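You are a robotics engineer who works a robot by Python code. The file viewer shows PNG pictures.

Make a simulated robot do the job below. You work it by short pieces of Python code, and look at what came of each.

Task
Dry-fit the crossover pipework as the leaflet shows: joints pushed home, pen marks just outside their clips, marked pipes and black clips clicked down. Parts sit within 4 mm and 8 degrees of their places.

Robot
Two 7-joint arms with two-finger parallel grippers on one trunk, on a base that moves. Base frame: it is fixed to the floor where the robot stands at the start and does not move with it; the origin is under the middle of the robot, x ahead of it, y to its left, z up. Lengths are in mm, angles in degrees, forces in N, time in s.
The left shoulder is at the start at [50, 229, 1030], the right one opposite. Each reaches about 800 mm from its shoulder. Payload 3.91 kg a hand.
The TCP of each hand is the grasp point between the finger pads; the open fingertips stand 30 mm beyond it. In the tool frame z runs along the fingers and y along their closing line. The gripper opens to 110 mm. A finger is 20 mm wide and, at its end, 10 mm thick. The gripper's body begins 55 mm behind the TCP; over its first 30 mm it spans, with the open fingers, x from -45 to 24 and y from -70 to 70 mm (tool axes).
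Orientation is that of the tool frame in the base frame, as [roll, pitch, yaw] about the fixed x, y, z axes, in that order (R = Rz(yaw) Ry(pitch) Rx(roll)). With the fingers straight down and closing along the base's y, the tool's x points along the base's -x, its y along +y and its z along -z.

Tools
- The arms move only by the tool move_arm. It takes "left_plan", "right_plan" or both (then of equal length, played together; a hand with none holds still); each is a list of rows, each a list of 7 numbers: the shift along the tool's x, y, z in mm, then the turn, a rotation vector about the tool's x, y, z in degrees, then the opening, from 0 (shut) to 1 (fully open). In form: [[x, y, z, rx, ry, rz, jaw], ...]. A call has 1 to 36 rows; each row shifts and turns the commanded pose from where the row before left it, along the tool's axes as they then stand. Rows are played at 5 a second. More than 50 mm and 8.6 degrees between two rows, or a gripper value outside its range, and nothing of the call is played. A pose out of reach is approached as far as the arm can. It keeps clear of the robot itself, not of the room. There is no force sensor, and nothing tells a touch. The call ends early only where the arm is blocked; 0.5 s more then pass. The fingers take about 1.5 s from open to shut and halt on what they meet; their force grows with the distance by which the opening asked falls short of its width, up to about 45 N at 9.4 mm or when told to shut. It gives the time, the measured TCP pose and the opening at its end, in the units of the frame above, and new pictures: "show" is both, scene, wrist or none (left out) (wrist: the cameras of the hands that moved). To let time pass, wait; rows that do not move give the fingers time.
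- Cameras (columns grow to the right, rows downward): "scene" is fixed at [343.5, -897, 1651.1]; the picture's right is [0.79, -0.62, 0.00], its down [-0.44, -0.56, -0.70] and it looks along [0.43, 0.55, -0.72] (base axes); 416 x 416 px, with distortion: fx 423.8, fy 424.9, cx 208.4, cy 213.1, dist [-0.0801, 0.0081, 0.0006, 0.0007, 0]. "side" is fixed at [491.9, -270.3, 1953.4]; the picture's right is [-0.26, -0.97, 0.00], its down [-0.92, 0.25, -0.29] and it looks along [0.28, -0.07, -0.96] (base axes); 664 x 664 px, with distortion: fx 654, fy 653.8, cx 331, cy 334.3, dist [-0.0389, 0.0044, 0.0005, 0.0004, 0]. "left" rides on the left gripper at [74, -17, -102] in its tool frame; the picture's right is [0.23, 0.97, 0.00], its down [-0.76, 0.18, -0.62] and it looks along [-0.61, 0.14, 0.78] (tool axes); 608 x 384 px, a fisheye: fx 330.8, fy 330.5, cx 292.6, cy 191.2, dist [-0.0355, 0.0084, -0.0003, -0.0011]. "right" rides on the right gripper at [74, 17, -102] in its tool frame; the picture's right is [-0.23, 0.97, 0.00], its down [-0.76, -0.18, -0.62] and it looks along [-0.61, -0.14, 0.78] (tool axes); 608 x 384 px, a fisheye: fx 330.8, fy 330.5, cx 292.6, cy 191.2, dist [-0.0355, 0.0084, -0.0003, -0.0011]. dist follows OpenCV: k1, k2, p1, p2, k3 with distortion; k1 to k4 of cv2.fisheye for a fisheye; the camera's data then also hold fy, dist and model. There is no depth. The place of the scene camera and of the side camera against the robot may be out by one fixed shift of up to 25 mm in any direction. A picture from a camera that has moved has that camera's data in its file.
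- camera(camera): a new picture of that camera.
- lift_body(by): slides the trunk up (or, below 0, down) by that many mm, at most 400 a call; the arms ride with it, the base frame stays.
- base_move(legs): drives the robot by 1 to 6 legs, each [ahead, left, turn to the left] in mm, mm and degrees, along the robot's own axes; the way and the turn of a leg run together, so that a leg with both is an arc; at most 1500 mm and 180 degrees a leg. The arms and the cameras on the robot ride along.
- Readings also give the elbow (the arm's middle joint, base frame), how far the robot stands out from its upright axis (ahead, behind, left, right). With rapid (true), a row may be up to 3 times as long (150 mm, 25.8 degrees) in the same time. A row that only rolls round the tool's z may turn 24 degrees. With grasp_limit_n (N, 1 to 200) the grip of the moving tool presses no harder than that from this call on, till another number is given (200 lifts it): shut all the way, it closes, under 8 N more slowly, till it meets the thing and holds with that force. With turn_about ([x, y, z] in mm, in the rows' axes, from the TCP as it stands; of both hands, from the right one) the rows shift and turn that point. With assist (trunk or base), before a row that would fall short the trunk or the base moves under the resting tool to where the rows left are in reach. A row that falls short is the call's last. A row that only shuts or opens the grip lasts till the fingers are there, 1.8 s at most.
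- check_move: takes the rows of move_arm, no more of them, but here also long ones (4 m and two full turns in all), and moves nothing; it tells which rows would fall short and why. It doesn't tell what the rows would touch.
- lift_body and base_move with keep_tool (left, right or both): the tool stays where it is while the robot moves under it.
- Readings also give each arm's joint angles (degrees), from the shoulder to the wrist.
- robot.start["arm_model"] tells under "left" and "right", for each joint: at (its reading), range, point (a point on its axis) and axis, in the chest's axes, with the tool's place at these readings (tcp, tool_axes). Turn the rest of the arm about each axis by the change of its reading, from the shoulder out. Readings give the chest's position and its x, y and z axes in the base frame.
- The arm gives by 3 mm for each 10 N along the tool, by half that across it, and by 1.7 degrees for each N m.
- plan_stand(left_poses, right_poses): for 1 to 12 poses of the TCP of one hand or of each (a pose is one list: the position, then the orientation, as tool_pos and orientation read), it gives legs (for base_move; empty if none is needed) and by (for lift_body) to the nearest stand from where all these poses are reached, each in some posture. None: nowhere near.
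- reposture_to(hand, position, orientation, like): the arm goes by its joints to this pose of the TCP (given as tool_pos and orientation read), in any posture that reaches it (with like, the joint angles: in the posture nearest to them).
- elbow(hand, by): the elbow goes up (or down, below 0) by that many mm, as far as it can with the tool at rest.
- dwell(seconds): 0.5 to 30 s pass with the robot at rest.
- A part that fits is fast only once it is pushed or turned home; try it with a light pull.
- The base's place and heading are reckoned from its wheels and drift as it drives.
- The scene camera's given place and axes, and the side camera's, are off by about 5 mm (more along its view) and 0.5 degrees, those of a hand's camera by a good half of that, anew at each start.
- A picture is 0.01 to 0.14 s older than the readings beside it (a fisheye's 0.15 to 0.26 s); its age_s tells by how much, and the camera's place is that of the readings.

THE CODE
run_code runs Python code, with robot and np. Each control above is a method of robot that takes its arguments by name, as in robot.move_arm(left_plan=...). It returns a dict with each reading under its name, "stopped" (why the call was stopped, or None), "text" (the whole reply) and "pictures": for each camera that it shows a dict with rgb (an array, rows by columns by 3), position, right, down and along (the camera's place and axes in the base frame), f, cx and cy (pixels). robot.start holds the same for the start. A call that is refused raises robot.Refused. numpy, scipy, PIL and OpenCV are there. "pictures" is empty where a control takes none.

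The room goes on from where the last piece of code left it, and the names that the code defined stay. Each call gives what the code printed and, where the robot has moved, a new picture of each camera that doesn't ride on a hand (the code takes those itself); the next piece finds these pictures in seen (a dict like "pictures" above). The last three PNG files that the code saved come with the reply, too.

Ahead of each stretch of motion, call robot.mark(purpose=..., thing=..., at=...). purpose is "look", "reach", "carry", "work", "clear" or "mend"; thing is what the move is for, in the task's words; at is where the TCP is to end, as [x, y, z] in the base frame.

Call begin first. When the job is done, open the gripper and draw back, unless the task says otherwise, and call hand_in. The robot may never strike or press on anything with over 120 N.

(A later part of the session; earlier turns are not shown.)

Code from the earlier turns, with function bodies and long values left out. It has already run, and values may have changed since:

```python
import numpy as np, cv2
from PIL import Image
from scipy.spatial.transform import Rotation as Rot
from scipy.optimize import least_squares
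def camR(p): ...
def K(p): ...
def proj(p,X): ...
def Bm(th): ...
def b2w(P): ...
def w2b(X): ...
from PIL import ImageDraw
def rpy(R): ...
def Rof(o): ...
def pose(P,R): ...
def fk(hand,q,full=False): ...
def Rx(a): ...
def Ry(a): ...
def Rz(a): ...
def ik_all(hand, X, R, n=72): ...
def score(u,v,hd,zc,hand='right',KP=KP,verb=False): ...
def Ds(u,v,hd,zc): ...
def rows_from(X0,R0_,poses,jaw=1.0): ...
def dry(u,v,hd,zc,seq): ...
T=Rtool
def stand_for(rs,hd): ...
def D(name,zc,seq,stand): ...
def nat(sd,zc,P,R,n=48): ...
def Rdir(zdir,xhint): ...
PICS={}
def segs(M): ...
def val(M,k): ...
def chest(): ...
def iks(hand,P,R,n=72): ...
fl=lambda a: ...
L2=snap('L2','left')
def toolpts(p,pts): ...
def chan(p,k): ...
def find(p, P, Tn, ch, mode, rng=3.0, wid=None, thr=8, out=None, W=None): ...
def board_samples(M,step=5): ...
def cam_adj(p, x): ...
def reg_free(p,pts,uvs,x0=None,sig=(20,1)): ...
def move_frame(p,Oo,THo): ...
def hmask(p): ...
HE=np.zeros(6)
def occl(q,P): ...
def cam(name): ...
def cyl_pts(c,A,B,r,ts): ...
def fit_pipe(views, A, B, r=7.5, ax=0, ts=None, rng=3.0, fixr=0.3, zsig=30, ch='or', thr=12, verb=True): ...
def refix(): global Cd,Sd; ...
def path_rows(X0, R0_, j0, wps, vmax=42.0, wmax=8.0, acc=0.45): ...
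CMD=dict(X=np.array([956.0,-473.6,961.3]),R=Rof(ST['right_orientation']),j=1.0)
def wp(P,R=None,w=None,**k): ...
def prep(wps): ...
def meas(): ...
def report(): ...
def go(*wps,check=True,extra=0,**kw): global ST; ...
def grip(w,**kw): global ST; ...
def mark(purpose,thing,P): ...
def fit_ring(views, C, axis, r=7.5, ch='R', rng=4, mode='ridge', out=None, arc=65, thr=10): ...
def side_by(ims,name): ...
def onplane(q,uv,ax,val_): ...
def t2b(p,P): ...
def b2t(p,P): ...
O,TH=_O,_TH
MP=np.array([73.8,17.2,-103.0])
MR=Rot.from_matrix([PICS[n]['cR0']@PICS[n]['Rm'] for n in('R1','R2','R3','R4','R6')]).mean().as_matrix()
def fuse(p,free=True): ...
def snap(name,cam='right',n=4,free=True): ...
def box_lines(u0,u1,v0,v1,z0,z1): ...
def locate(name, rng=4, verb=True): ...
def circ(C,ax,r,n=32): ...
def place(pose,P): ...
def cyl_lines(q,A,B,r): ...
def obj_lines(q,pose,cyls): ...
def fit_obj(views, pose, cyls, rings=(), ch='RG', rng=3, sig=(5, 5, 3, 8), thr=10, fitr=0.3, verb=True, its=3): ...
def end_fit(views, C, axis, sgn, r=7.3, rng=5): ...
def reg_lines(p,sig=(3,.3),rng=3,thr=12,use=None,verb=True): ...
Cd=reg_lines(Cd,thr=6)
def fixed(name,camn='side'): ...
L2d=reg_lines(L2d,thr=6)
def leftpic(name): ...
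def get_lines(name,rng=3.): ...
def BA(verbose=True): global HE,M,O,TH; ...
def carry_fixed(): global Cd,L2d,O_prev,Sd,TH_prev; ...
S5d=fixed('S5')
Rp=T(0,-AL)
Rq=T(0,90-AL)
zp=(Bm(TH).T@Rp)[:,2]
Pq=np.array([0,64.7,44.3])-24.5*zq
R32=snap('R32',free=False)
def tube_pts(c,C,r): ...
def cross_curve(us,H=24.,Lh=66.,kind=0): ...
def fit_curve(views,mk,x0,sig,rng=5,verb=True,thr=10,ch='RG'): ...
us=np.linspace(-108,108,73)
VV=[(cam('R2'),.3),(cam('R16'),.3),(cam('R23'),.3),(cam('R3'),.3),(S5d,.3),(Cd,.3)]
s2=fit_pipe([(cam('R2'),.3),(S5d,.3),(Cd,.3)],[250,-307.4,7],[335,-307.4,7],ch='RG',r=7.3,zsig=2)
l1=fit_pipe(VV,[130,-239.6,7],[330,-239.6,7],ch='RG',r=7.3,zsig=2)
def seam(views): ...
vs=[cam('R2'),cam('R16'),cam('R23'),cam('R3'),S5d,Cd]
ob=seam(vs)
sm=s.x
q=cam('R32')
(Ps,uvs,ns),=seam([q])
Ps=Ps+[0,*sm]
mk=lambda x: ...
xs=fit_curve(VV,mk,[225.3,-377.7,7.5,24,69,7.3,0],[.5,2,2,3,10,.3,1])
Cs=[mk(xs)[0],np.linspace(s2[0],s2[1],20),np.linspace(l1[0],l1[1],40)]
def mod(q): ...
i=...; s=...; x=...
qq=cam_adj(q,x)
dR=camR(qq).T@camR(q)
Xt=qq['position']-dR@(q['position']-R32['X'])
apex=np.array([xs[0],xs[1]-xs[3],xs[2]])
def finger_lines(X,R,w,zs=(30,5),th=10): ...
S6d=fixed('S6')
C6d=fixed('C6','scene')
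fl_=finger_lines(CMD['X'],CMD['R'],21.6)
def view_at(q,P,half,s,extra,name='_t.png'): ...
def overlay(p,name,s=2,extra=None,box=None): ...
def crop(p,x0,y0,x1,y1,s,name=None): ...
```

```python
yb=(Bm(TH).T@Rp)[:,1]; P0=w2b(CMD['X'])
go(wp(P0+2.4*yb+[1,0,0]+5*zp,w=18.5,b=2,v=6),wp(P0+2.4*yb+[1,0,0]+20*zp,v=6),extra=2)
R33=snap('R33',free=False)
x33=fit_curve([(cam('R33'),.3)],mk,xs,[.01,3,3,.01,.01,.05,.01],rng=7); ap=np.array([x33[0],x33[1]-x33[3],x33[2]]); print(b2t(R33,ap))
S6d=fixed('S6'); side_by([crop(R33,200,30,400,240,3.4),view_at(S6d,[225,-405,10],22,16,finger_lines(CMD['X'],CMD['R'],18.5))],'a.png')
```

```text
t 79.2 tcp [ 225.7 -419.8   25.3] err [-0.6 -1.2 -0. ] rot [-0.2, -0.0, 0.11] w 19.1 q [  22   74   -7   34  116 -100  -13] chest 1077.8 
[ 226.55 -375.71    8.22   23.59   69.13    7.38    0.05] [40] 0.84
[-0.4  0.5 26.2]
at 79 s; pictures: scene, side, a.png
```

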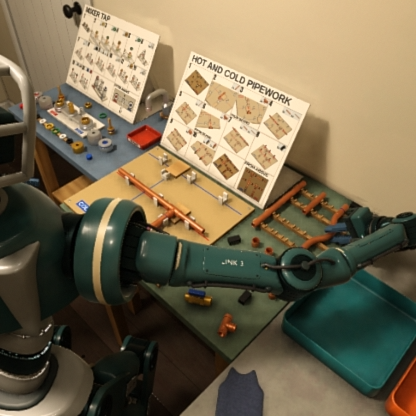

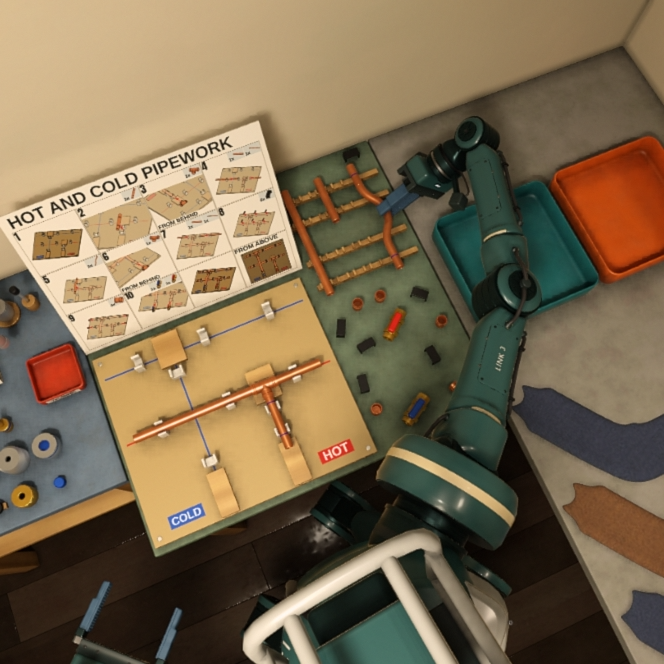

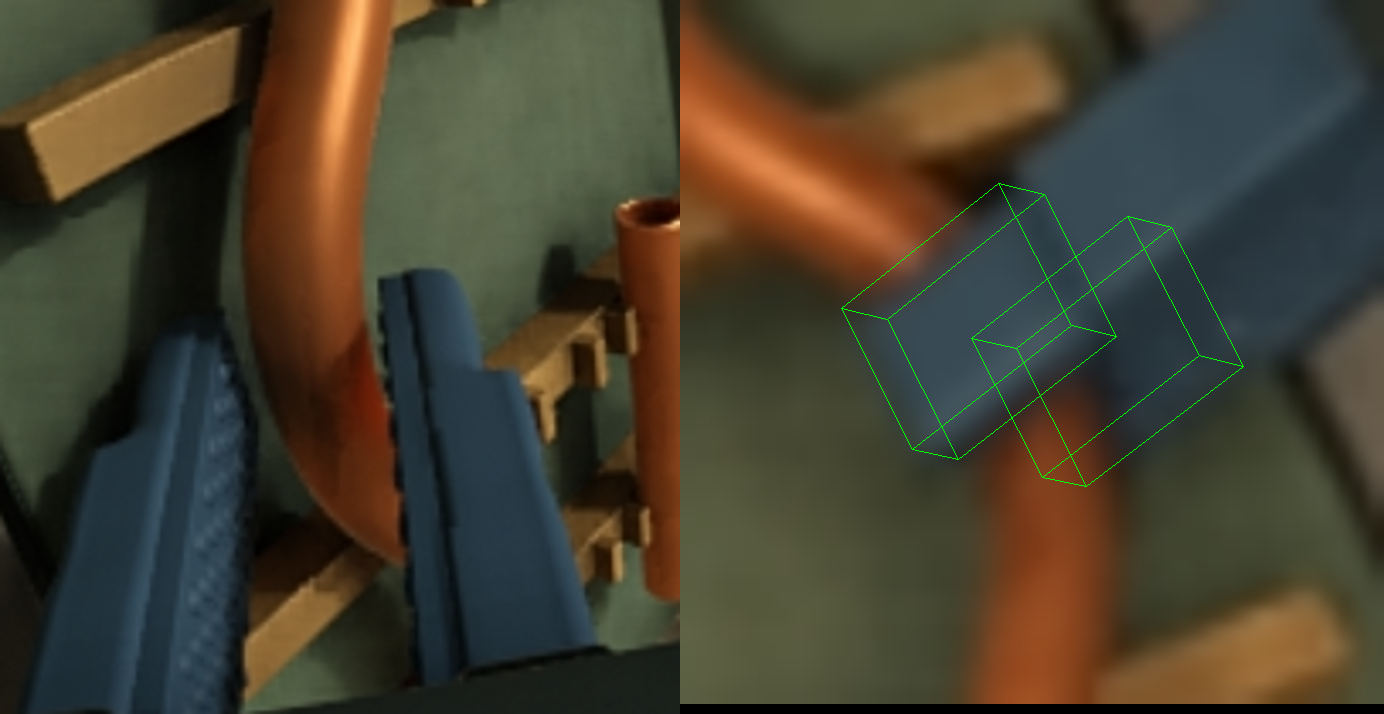

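```python
go(wp(w2b(CMD['X'])+1.5*zp+.5*yb,v=6))
grip(0)
R34=snap('R34',free=False)
mark('carry','crossover pipe',Pq)
P1=w2b(CMD['X'])
go(wp(P1+[-3,2,30],b=10,v=14),wp([185,-385,95]),extra=1)
R35=snap('R35')
side_by([crop(R34,200,0,420,240,3),crop(R35,200,0,420,240,3)],'a.png')
```

```text
t 79.6 tcp [ 226.2 -418.3   23.2] err [-0.1 -1.2 -1.5] rot [-0.2, -0.0, 0.11] w 19.1 q [  22   74   -7   34  116 -100  -13] chest 1077.8 
t 80.2 tcp [ 226.  -417.2   23.6] err [-0.3 -0.  -1.1] rot [-0.2, -0.0, 0.11] w 14.6 q [ 21  74  -6  35 116 -99 -13] chest 1077.8 
t 82.0 tcp [ 184.1 -385.2   94. ] err [-0.9 -0.2 -1. ] rot [-0.3, -0.0, 0.11] w 14.5 q [-24  73  44  65 117 -98   7] chest 1082.3
at 82 s; pictures: scene, side, a.png
```

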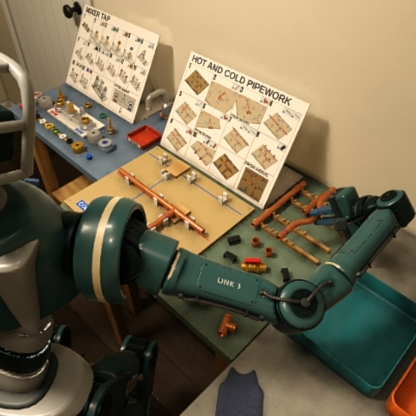

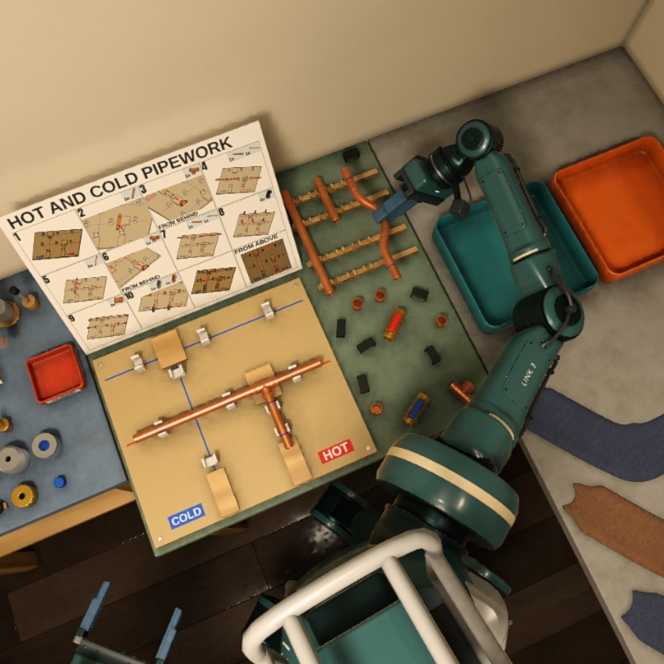

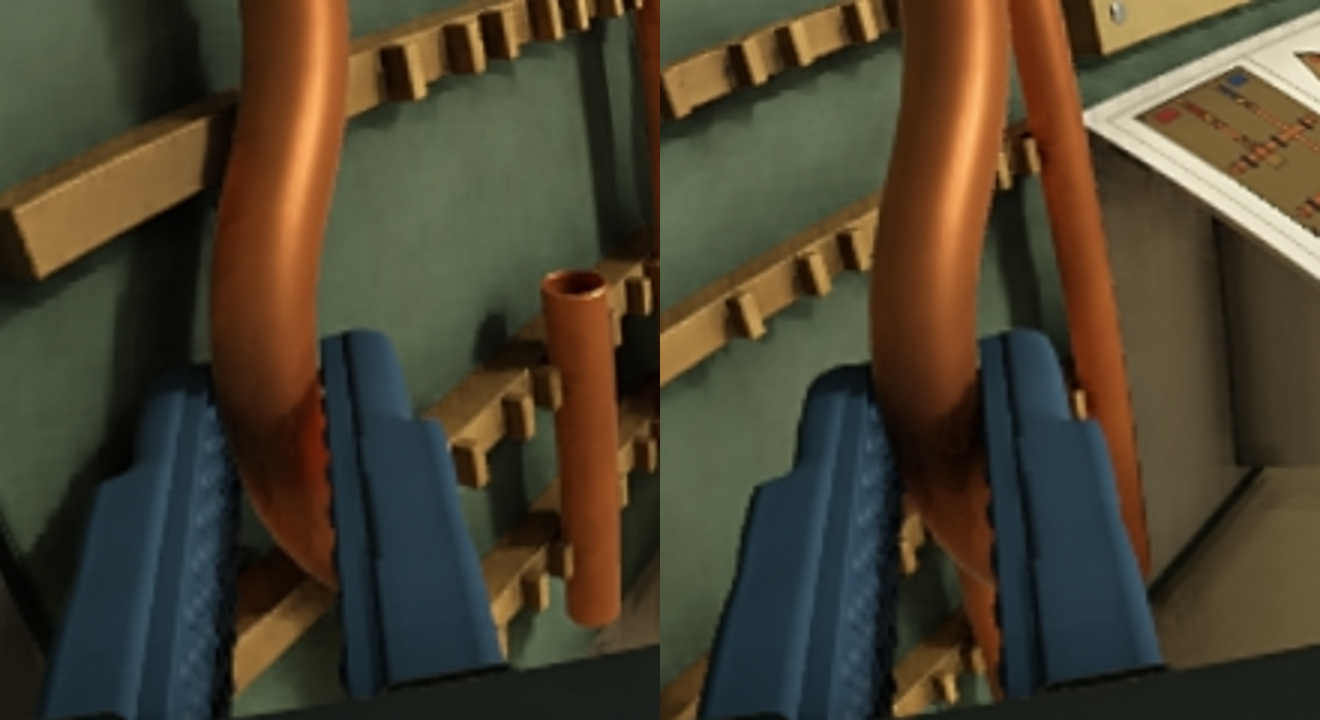

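```python
ST=robot.lift_body(by=190,keep_tool='right'); report()
go(wp([60,-290,110],T(0,-25),b=60),wp([-0.5,81,115],Rq,b=12),wp([-0.5,81,92],v=12),extra=2)
R36=snap('R36',free=False); locate('R36'); crop(R36,0,0,608,260,2.4,'a.png')
S7d=fixed('S7'); C7d=fixed('C7','scene')
p=snap('L7','left',8); L7d=dict(L2d); L7d['rgb']=p['rgb']; L7d['_ch']={}
L7d['position']=L2d['position']+(p['position']-L2['position'])
L7d=reg_lines(L7d,sig=(2,.2),thr=6,rng=5); L7d=reg_lines(L7d,sig=(2,.2),thr=6); crop(L7d,150,40,380,190,6,'b.png')
```

```text
t 85.3 tcp [ 184.7 -385.6   93.9] err [-0.3 -0.6 -1.1] rot [-0.2, -0.0, 0.11] w 14.5 q [ -2  63   9  46 114 -87 -17] chest 1270.5 
t 89.6 tcp [-2.3 79.3 92.5] err [-1.8 -1.7  0.5] rot [0.3, 0.1, 0.31] w 14.6 q [  72    3 -101   53   81 -110   88] chest 1270.3 
true tcp [-1.2 81.4 89.4] - cmd [-0.7  0.4 -2.6] rot [0.12, 0.19, 0.24] n 64 med 0.05
reg [0.02, -0.03, 0.28, 0.09, 0.07, 0.09] 159 0.139
reg [-0.16, 0.04, 0.03, 0.01, 0.02, 0.01] 159 0.14
at 90 s; pictures: scene, side, a.png, b.png
```

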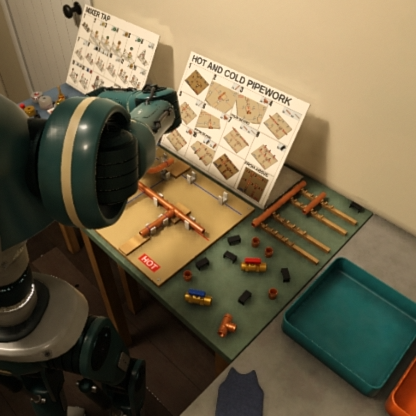

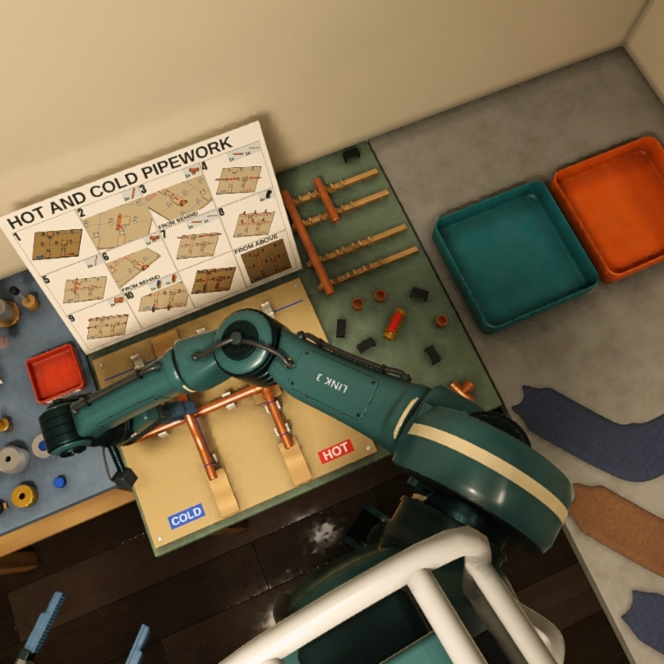

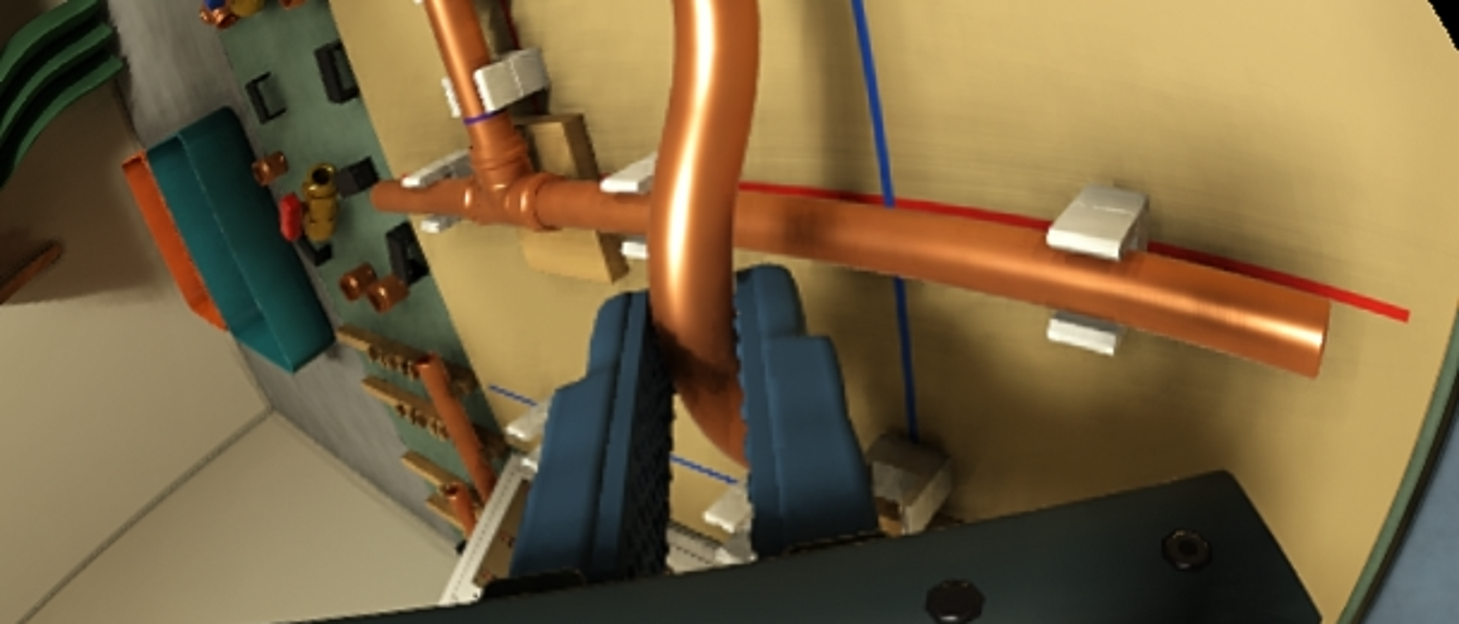

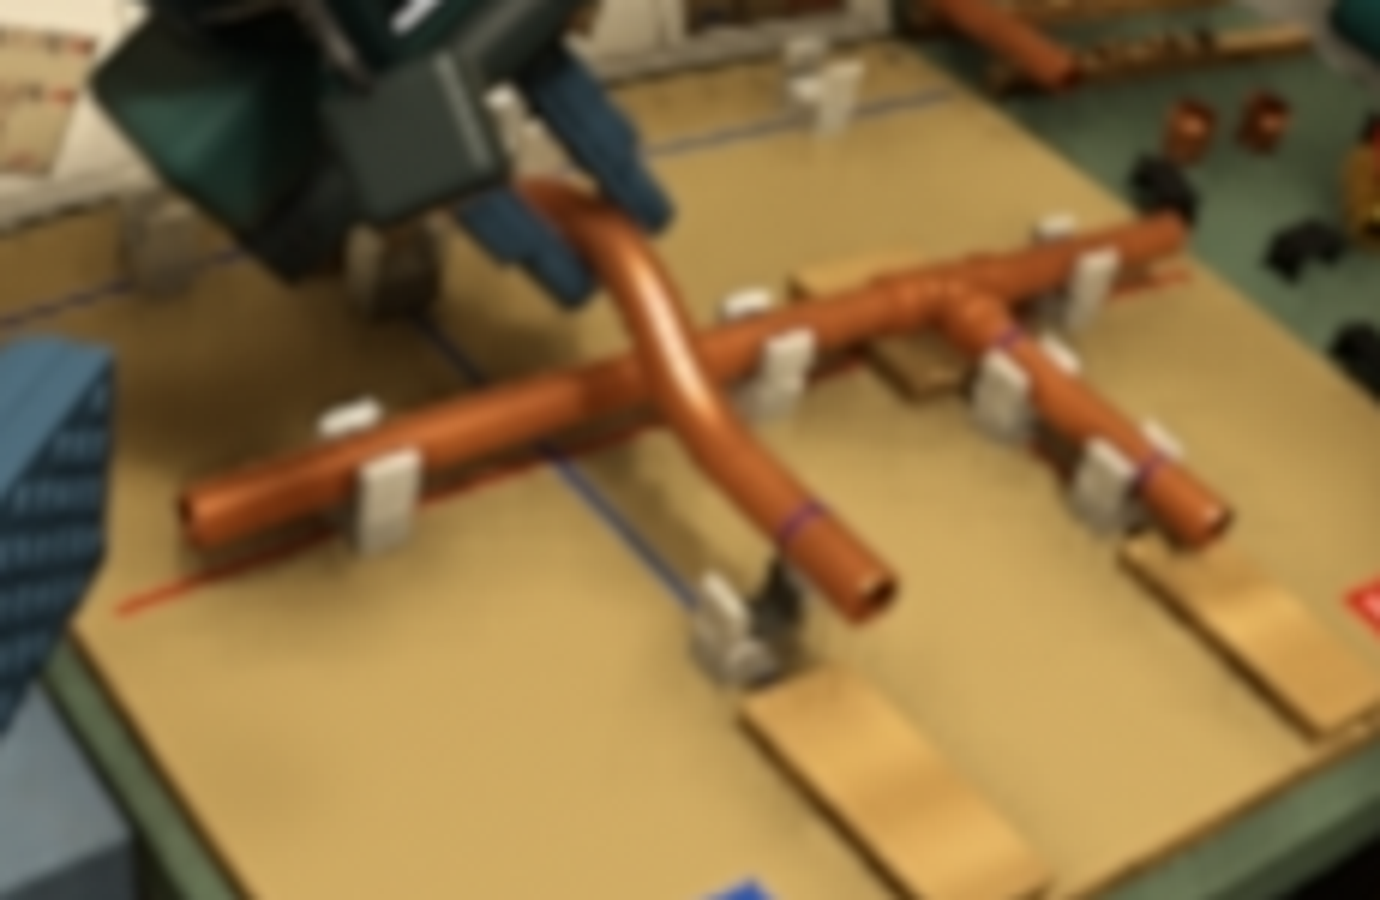

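```python
def cross_pts(x,us):
    Rm=Rot.from_euler('xyz',x[3:6],degrees=True).as_matrix()
    return np.c_[us,0*us,cross_curve(us,23.7,69,0)]@Rm.T+x[:3]
def fit_cross(views,x0,rng=4,sig=(1.5,3,3,3,1.5,1.5)):
    # views: (cam, sigma, range along the pipe)
    x=np.array(x0,float)
    def mod(q,x,us):
        P,N,Tn=tube_pts(w2b(q['position']),cross_pts(x,us),7.35); return b2w(P),N@Bm(TH).T,Tn@Bm(TH).T
    for it in range(3):
        ob=[]
        for q,sg,us in views:
            P,N,Tn=mod(q,x,us); ob.append(find(q,P,Tn,'RG','edge',rng if it==0 else 2,thr=7,out=N))
        f=lambda x: np.r_[np.concatenate([((proj(q,mod(q,x,us)[0][i])-uv)*n).sum(1)/sg for (q,sg,us),(i,uv,n) in zip(views,ob) if len(i)]),(x-x0)/np.array(sig)]
        s=least_squares(f,x,loss='soft_l1'); x=s.x
    with np.printoptions(precision=2): print(x,[len(o[0]) for o in ob],round(float(np.median(np.abs(s.fun))),2))
    return x
q=cam('R36'); ap=w2b(R36['Xt']+R36['Rt']@[0,-.4,24.5]); print(ap)
xc=fit_cross([(q,.3,np.linspace(-60,25,40)),(S7d,.3,np.linspace(-110,-25,30)),(L7d,.4,np.linspace(-110,-10,30))],[ap[0],ap[1],ap[2]-23.7,0,0,0])
Pm=cross_pts(xc,np.array([-91.75]))[0]; print('near mark',Pm,Pm[0]+fit_ring([S7d,L7d],Pm,[1,0,0],thr=4))
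uu=np.linspace(-115,115,93)
def cl(q,x): Pt,_,_=tube_pts(w2b(q['position']),cross_pts(x,uu),7.5); return [Pt[:93],Pt[93:]]
side_by([view_at(S7d,[-50,65,50],45,7,cl(S7d,xc)),view_at(L7d,[-50,65,50],55,6,cl(L7d,xc))],'a.png')
```

```text
[-1.2 65.1 71.1]
[-0.96 66.52 46.89  5.39  0.42  0.3 ] [38, 60, 54] 1.12
near mark [-92.7  66.   47.6] [-93.5 -94.2]
at 90 s; pictures: a.png
```

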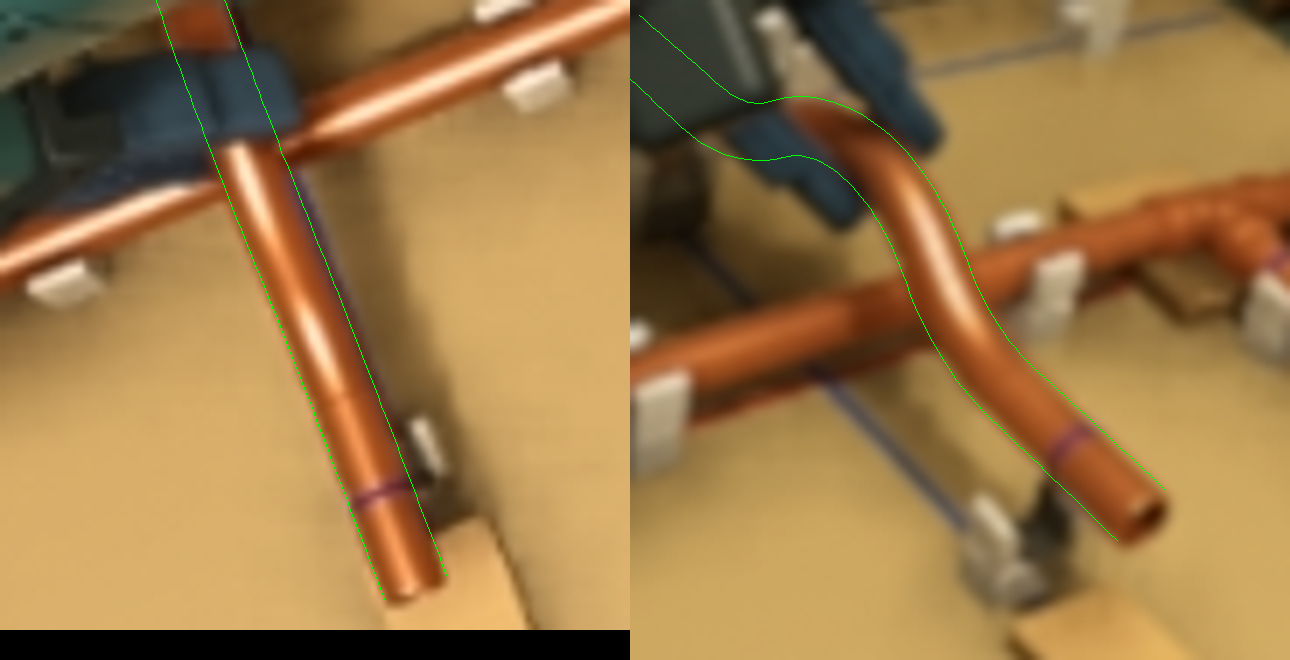

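```python
def fit_in_hand(name,x0=None,sig=(.5,1.5,1.5,4,1,1)):
    # pose of the crossover as if the hand stood in its placing pose
    p=dict(PICS[name]); p['X']=b2w(Pq); p['R']=Rq; p['position']=p['X']+Rq@MP; p['right'],p['down'],p['along']=MR@Rq.T; q=cam_adj(p,HE)
    return fit_cross([(q,.3,np.linspace(-62,28,46))],[0,64.7,20.6,0,0,0] if x0 is None else x0,rng=6,sig=sig)
for n in('R32','R33','R34','R35','R36'):
    print(n,end=' '); fit_in_hand(n,None if n!='R32' else [0,64.7-13+1.5,20.6-15-1.3,0,0,0])
for n in('R33','R34','R35','R36'):
    print(n,end=' '); fit_in_hand(n,sig=(.5,1.5,1.5,4,.05,.05))
for ch,vw in (('side+left',[(S7d,.3,np.linspace(-110,-25,30)),(L7d,.4,np.linspace(-110,-10,30))]),('left',[(L7d,.4,np.linspace(-110,-10,30))])):
    print(ch,end=' '); fit_cross(vw,[-1.7,65.1,47.4,0,0,0],sig=(.5,3,3,5,1,1))
side_by([crop(R33,200,0,400,220,3.4),crop(R34,200,0,400,220,3.4)],'a.png')
```

```text
R32 [ 0.83 52.2   2.74  0.19  1.57 -2.14] [66] 0.51
R33 [ 0.12 63.37 18.77  0.11  1.11 -1.79] [63] 0.56
R34 [ 0.54 64.18 20.28  1.43  0.84 -1.84] [51] 0.61
R35 [ 0.43 66.17 21.16  3.6   0.3  -0.11] [39] 0.56
R36 [ 0.61 64.09 19.48  3.75  0.83 -1.38] [41] 0.4
R33 [ 0.22 64.61 19.23  1.54  0.01 -0.  ] [62] 0.58
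R34 [ 0.65 65.64 20.71  3.31  0.   -0.01] [51] 0.54
R35 [ 0.27 66.18 21.23  3.26  0.01  0.  ] [40] 0.5
R36 [ 0.67 65.02 19.77  5.02  0.01 -0.  ] [43] 0.48
side+left [-2.14 66.06 49.29  2.5  -1.14  0.04] [60, 55] 1.27
left [-1.42 62.12 43.65  2.36 -0.65  0.32] [54] 0.91
at 90 s; pictures: a.png
```

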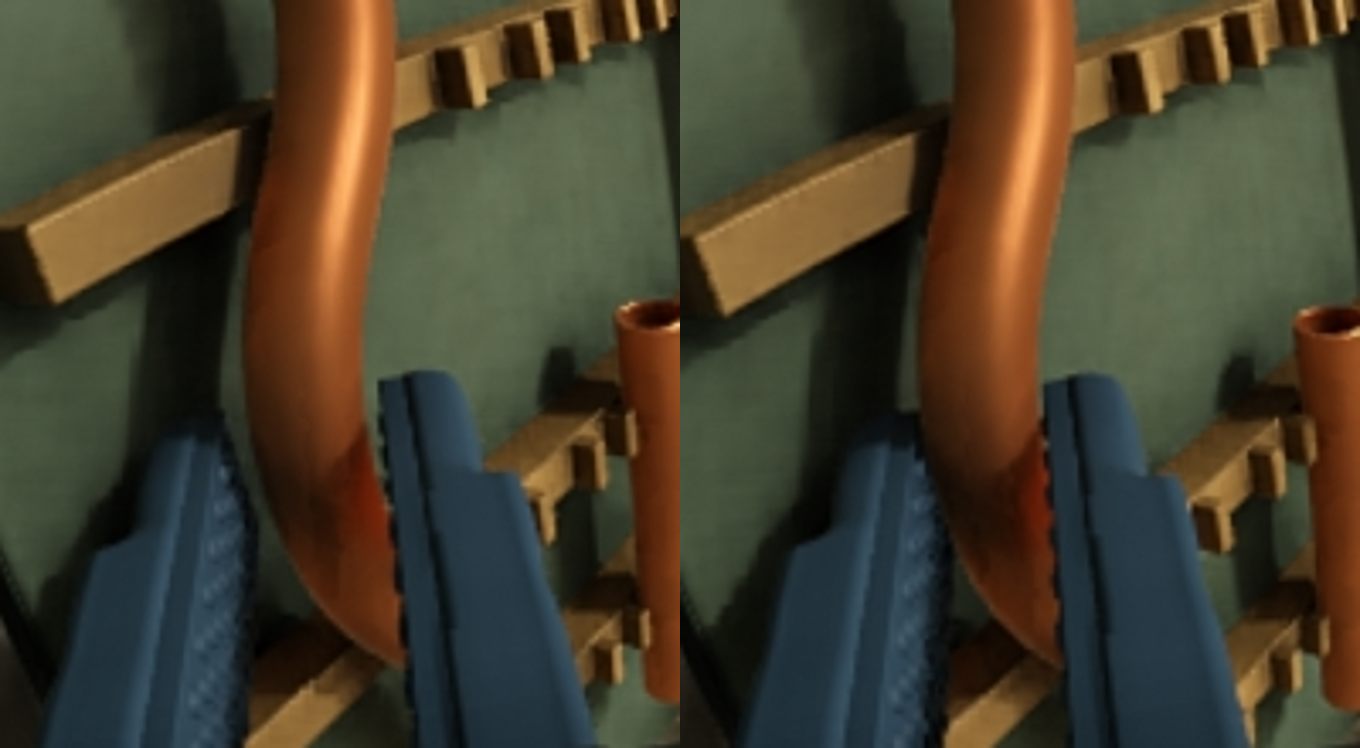

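```python
P0=w2b(CMD['X']); Rq2=T(0,42.5)
go(wp(P0+[1.6,-0.2,-14],Rq2,v=8),extra=2)
R37=snap('R37',free=False); locate('R37')
def leftpic(name):
    global L2d,Lref
    p=snap(name,'left',8); q=dict(L2d); q['rgb']=p['rgb']; q['_ch']={}; q['position']=L2d['position']+(p['position']-L2['position'])
    q=reg_lines(q,sig=(2,.2),thr=6,rng=4,verb=False); return reg_lines(q,sig=(1,.1),thr=6)
S8d=fixed('S8'); L8d=leftpic('L8')
for z in(32,34,36):
    print(z,end=' '); a,b=fit_pipe([(S8d,.3)],[-112,64.7,z],[-97,64.7,z],r=7.35,ch='RG',zsig=.01,thr=5); print('   mark',-92+fit_ring([S8d,L8d],[-92,a[1],z],[1,0,0],thr=4))
a,b=fit_pipe([(S8d,.3),(L8d,.3)],[-112,64.7,34],[-97,64.7,34],r=7.35,ch='RG',zsig=3,thr=5)
side_by([view_at(S8d,[-70,65,34],35,9,[]),view_at(L8d,[-60,65,34],45,7,[])],'a.png'); crop(R37,180,0,480,260,4,'b.png')
```

```text
t 90.7 tcp [-1.3 80.5 77.8] err [-2.4 -0.3 -0.2] rot [0.0, -0.2, 0.21] w 14.5 q [  72    0 -106   47   84 -109   86] chest 1270.6 
true tcp [ 0.2 81.4 76.5] - cmd [-0.9  0.6 -1.5] rot [-0.03, -0.06, 0.18] n 69 med 0.06
reg [-0.18, 0.04, -0.03, 0.0, 0.02, 0.01] 153 0.128
32 [-112.     65.23   32.  ] [-97.    64.81  32.  ] r 6.75 n [48] med 0.18
   mark [-91.5 -91.7]
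34 [-112.     64.94   34.  ] [-97.    64.57  34.  ] r 6.74 n [48] med 0.2
   mark [-91.8 -92.5]
36 [-112.     64.66   36.  ] [-97.    64.33  36.  ] r 6.73 n [48] med 0.21
   mark [-92.1 -93.4]
[-112.     64.91   33.49] [-97.    64.77  33.1 ] r 6.9 n [48, 48] med 0.29
at 91 s; pictures: scene, side, a.png, b.png
```

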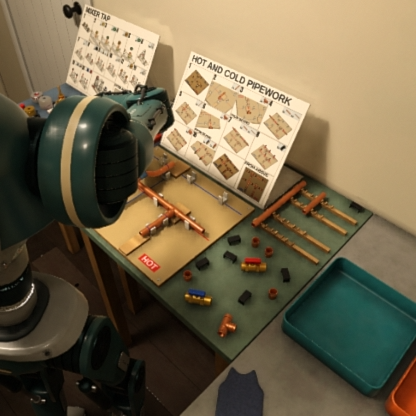

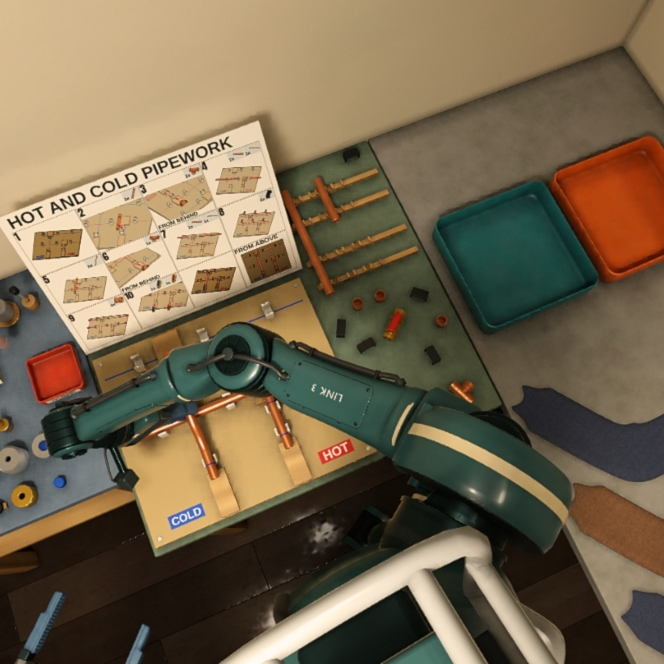

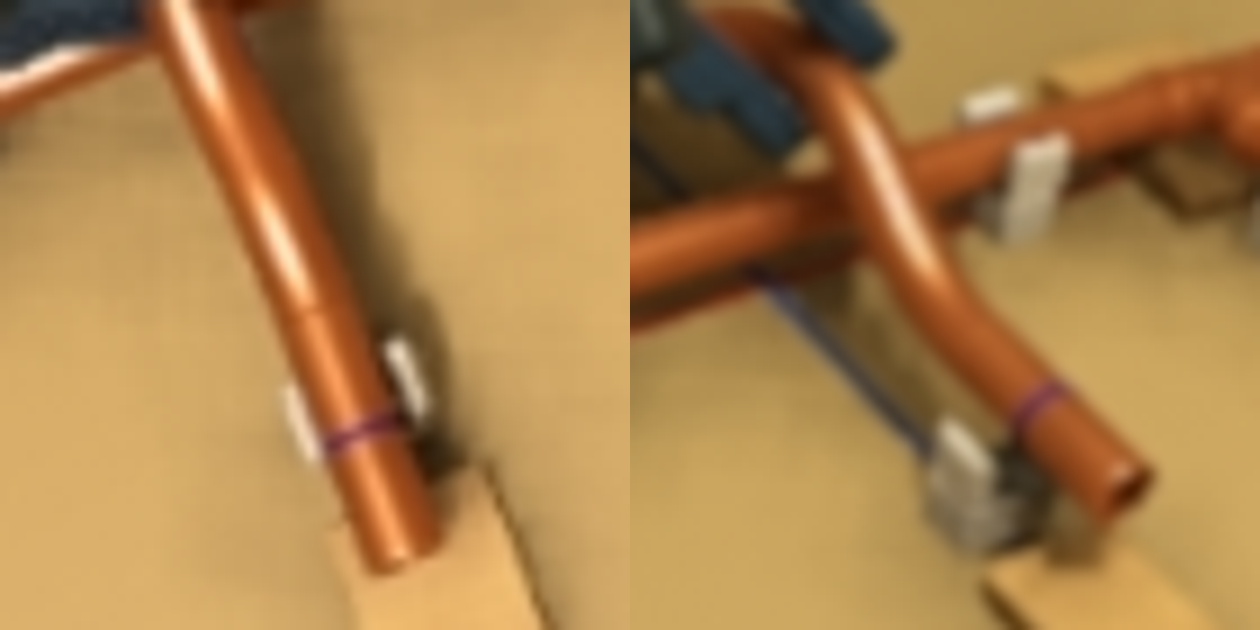

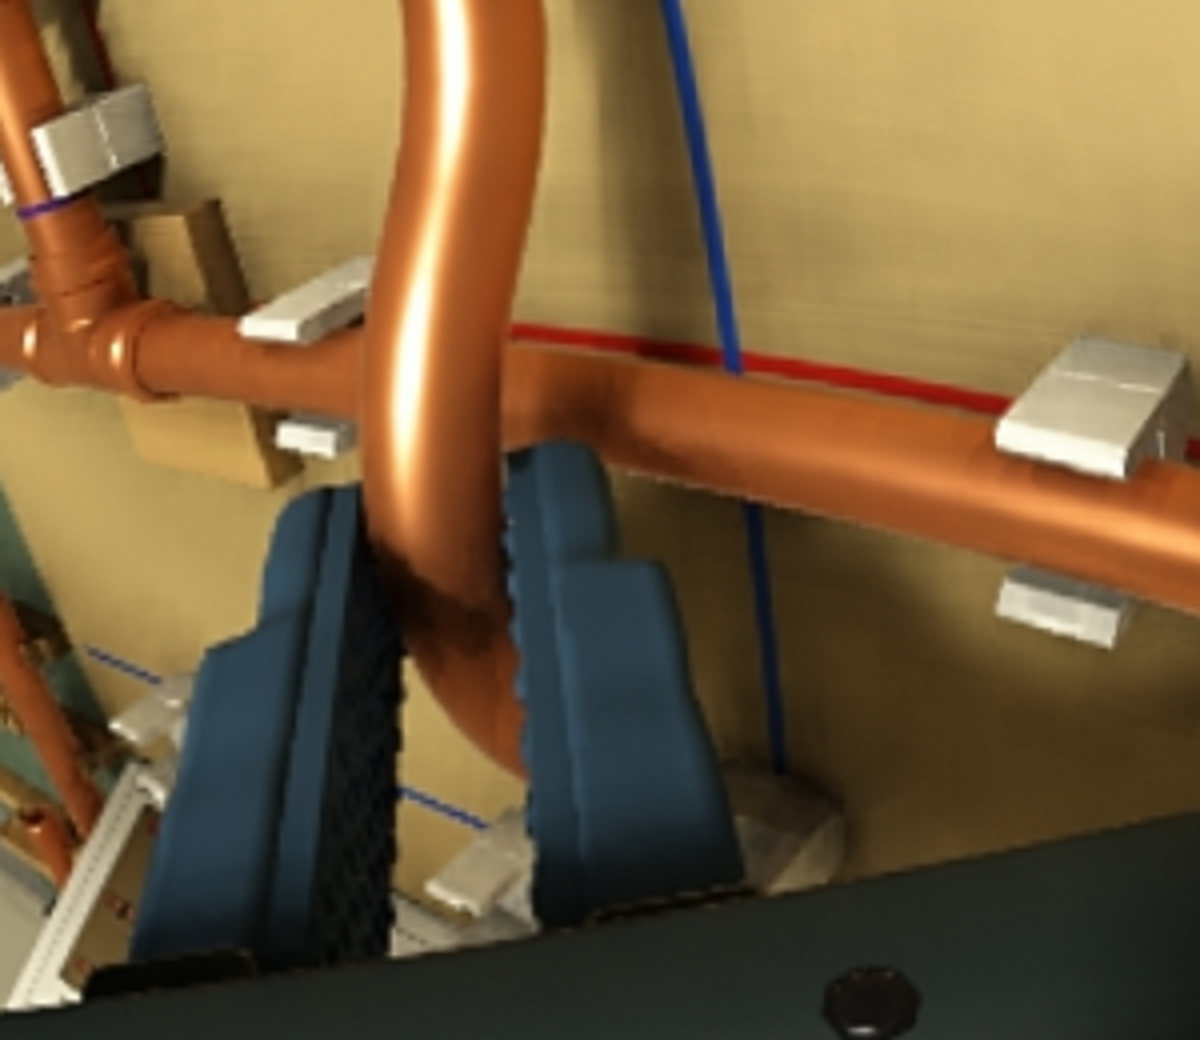

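```python
P0=w2b(CMD['X'])+[-.4,0,0]; Pseat=P0+[0,-.1,-12.7]
mark('work','crossover pipe',Pseat)
go(wp(P0+[0,0,-4],v=6,b=1),wp(Pseat,v=5,b=1),wp(Pseat+[0,-1.9,-6.1],v=4),extra=2)
R38=snap('R38',free=False); locate('R38'); print('expected',np.array([-.2,81.3,63.8]))
S9d=fixed('S9'); L9d=leftpic('L9')
a,b=fit_pipe([(S9d,.3),(L9d,.3)],[-112,64.7,20.3],[-97,64.7,20.3],r=7.35,ch='RG',zsig=3,thr=5); print('mark',-92+fit_ring([S9d,L9d],[-92,64.7,20.3],[1,0,0],thr=4))
side_by([view_at(S9d,[-70,65,24],35,9,[]),view_at(L9d,[-50,65,24],55,6,[])],'a.png'); crop(R38,180,0,480,260,4,'b.png')
```

```text
t 92.2 tcp [-0.7 79.3 62.1] err [-1.4  0.5  2.9] rot [-0.1, -0.3, 0.31] w 14.5 q [  70   -1 -106   44   82 -107   84] chest 1270.9 
true tcp [ 0.1 81.6 62. ] - cmd [-0.6  2.8  2.8] rot [-0.12, -0.15, 0.38] n 60 med 0.07
expected [-0.2 81.3 63.8]
reg [0.21, -0.02, -0.04, -0.0, -0.02, -0.01] 156 0.16
[-112.     64.73   19.6 ] [-97.    64.54  19.02] r 6.67 n [48, 48] med 0.32
mark [-92.1 -93.1]
at 92 s; pictures: scene, side, a.png, b.png
```

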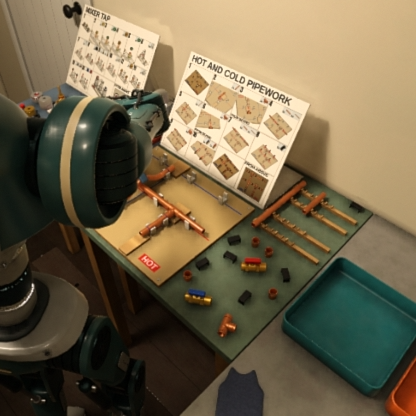

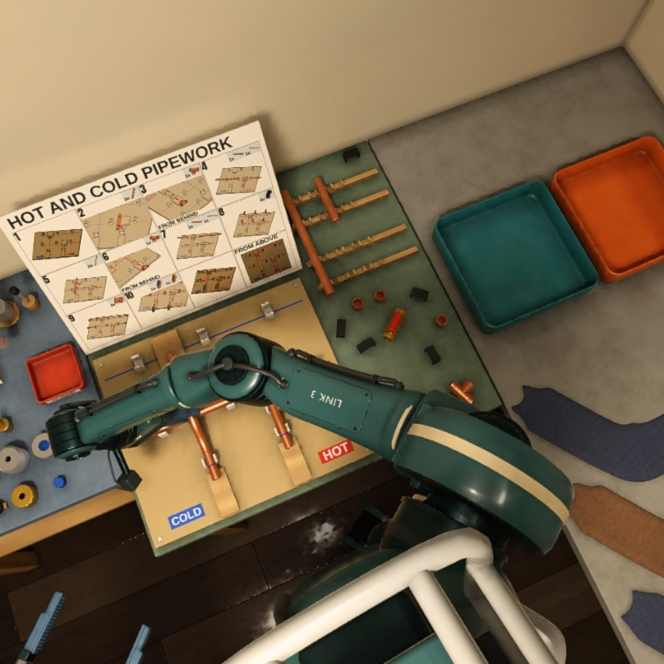

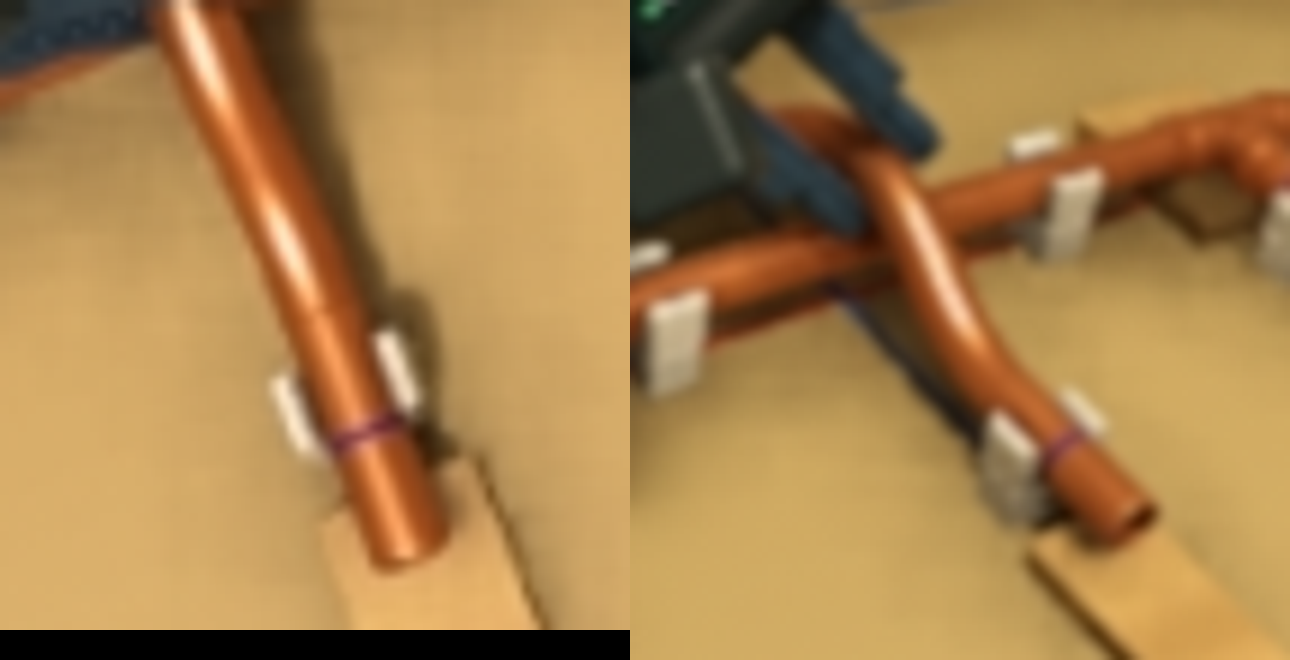

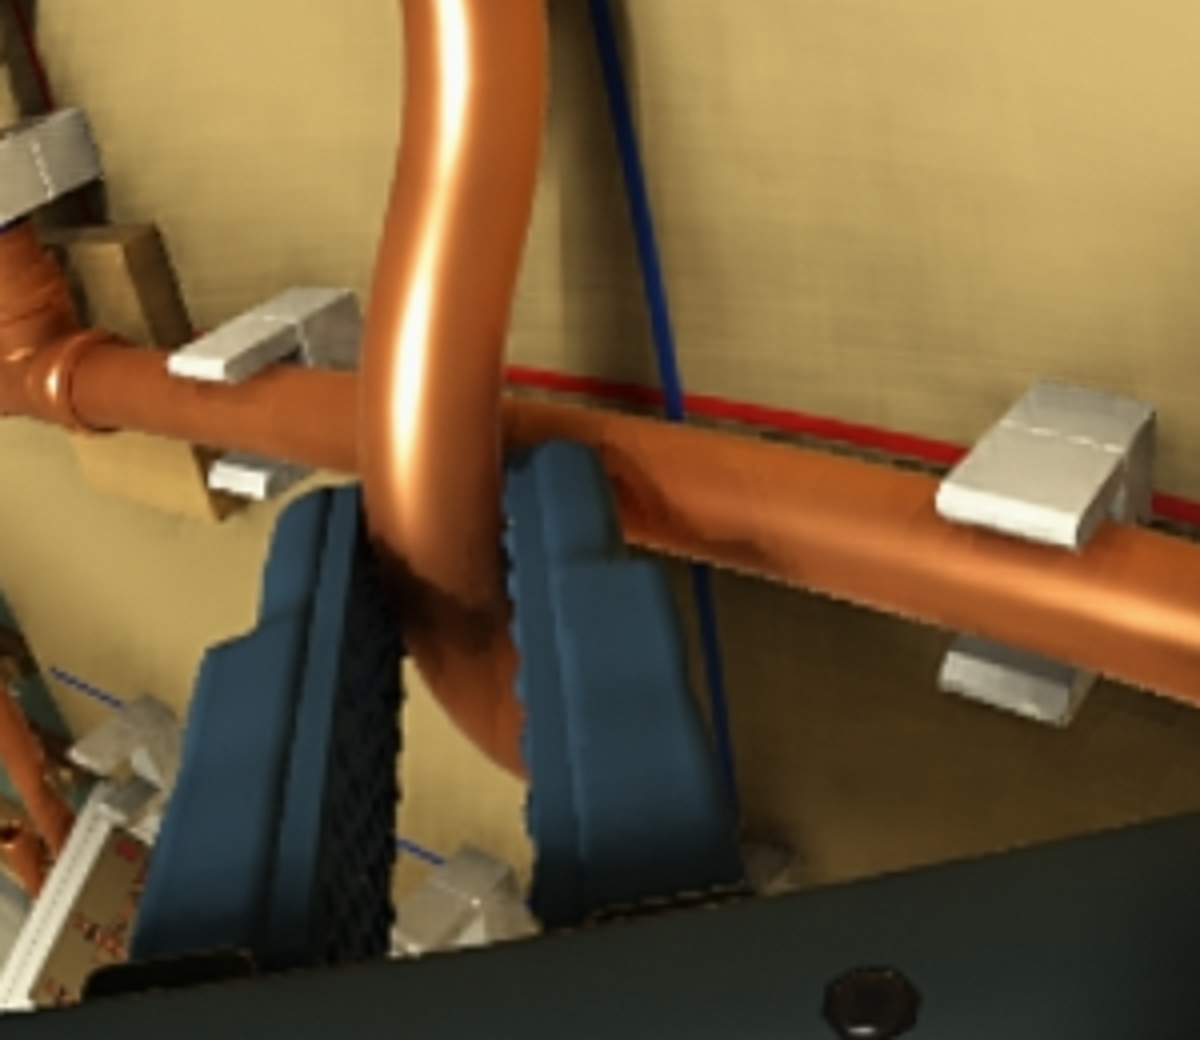

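```python
Prel=Pseat+[0,.3,-1.8]
go(wp(Prel+[0,.7,2.4],v=5),extra=2)
R39=snap('R39',free=False); locate('R39')
```

```text
t 93.1 tcp [ 0.6 80.  65.4] err [-0.1 -1.7 -0.5] rot [0.0, -0.2, 0.21] w 14.5 q [  70   -1 -106   44   82 -108   85] chest 1270.6 
true tcp [ 0.2 81.6 63.8] - cmd [-0.5 -0.1 -2.1] rot [-0.01, -0.13, 0.25] n 60 med 0.06
at 93 s; pictures: scene, side
```

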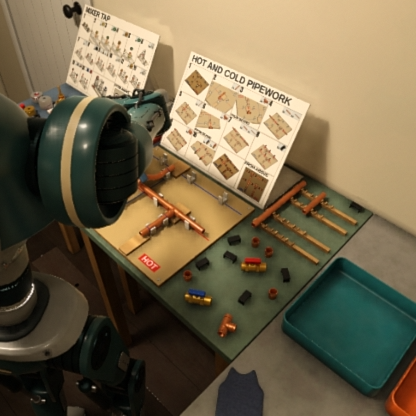

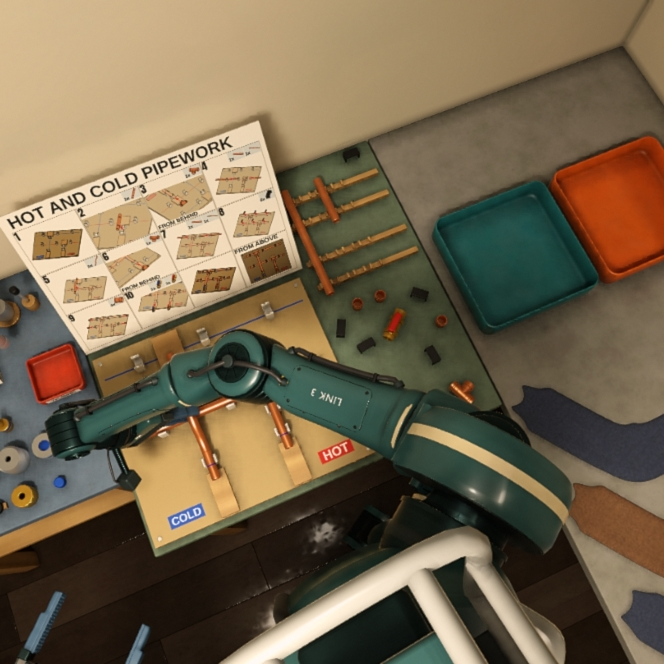

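```python
S10d=fixed('S10'); L10d=leftpic('L10')
for s_d,l_d in((S9d,L9d),(S10d,L10d)):
    a,b=fit_pipe([(s_d,.3),(l_d,.3)],[-112,64.7,20.3],[-97,64.7,20.3],r=7.35,ch='RG',zsig=3,thr=5)
    fit_pipe([(l_d,.3)],[-112,64.7,20.3],[-97,64.7,20.3],r=7.35,ch='RG',zsig=.01,thr=5)
    fit_pipe([(l_d,.3)],[0,140,20.3],[0,165,20.3],r=7.35,ax=1,ch='RG',zsig=.01,thr=5)
for n in('R37','R38','R39'): print(n,end=' '); fit_in_hand(n,sig=(.5,1.5,1.5,4,.05,.05))
side_by([view_at(L9d,[-50,65,24],50,7,[]),view_at(L10d,[-50,65,24],50,7,[])],'a.png')
side_by([crop(R38,240,60,400,240,4.4),crop(R39,240,60,400,240,4.4)],'b.png')
```

```text
reg [-0.0, 0.0, -0.04, -0.0, 0.0, -0.0] 155 0.158
[-112.     64.73   19.6 ] [-97.    64.54  19.02] r 6.67 n [48, 48] med 0.32
[-112.     65.24   20.3 ] [-97.    65.72  20.3 ] r 6.7 n [48] med 0.36
[ -0.66 140.    20.3 ] [ -0.98 165.    20.3 ] r 7.1 n [48] med 0.11
[-112.     65.13   20.93] [-97.    64.82  20.37] r 6.74 n [48, 48] med 0.25
[-112.     64.46   20.3 ] [-97.    64.89  20.3 ] r 6.85 n [48] med 0.25
[ -0.58 140.    20.3 ] [ -0.8 165.   20.3] r 7.11 n [48] med 0.1
R37 [ 0.45 65.22 20.    4.18  0.   -0.01] [42] 0.4
R38 [ 0.29 65.5  20.25  4.01  0.   -0.01] [44] 0.42
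R39 [ 0.32 65.43 20.18  4.09  0.   -0.01] [43] 0.31
at 93 s; pictures: a.png, b.png
```

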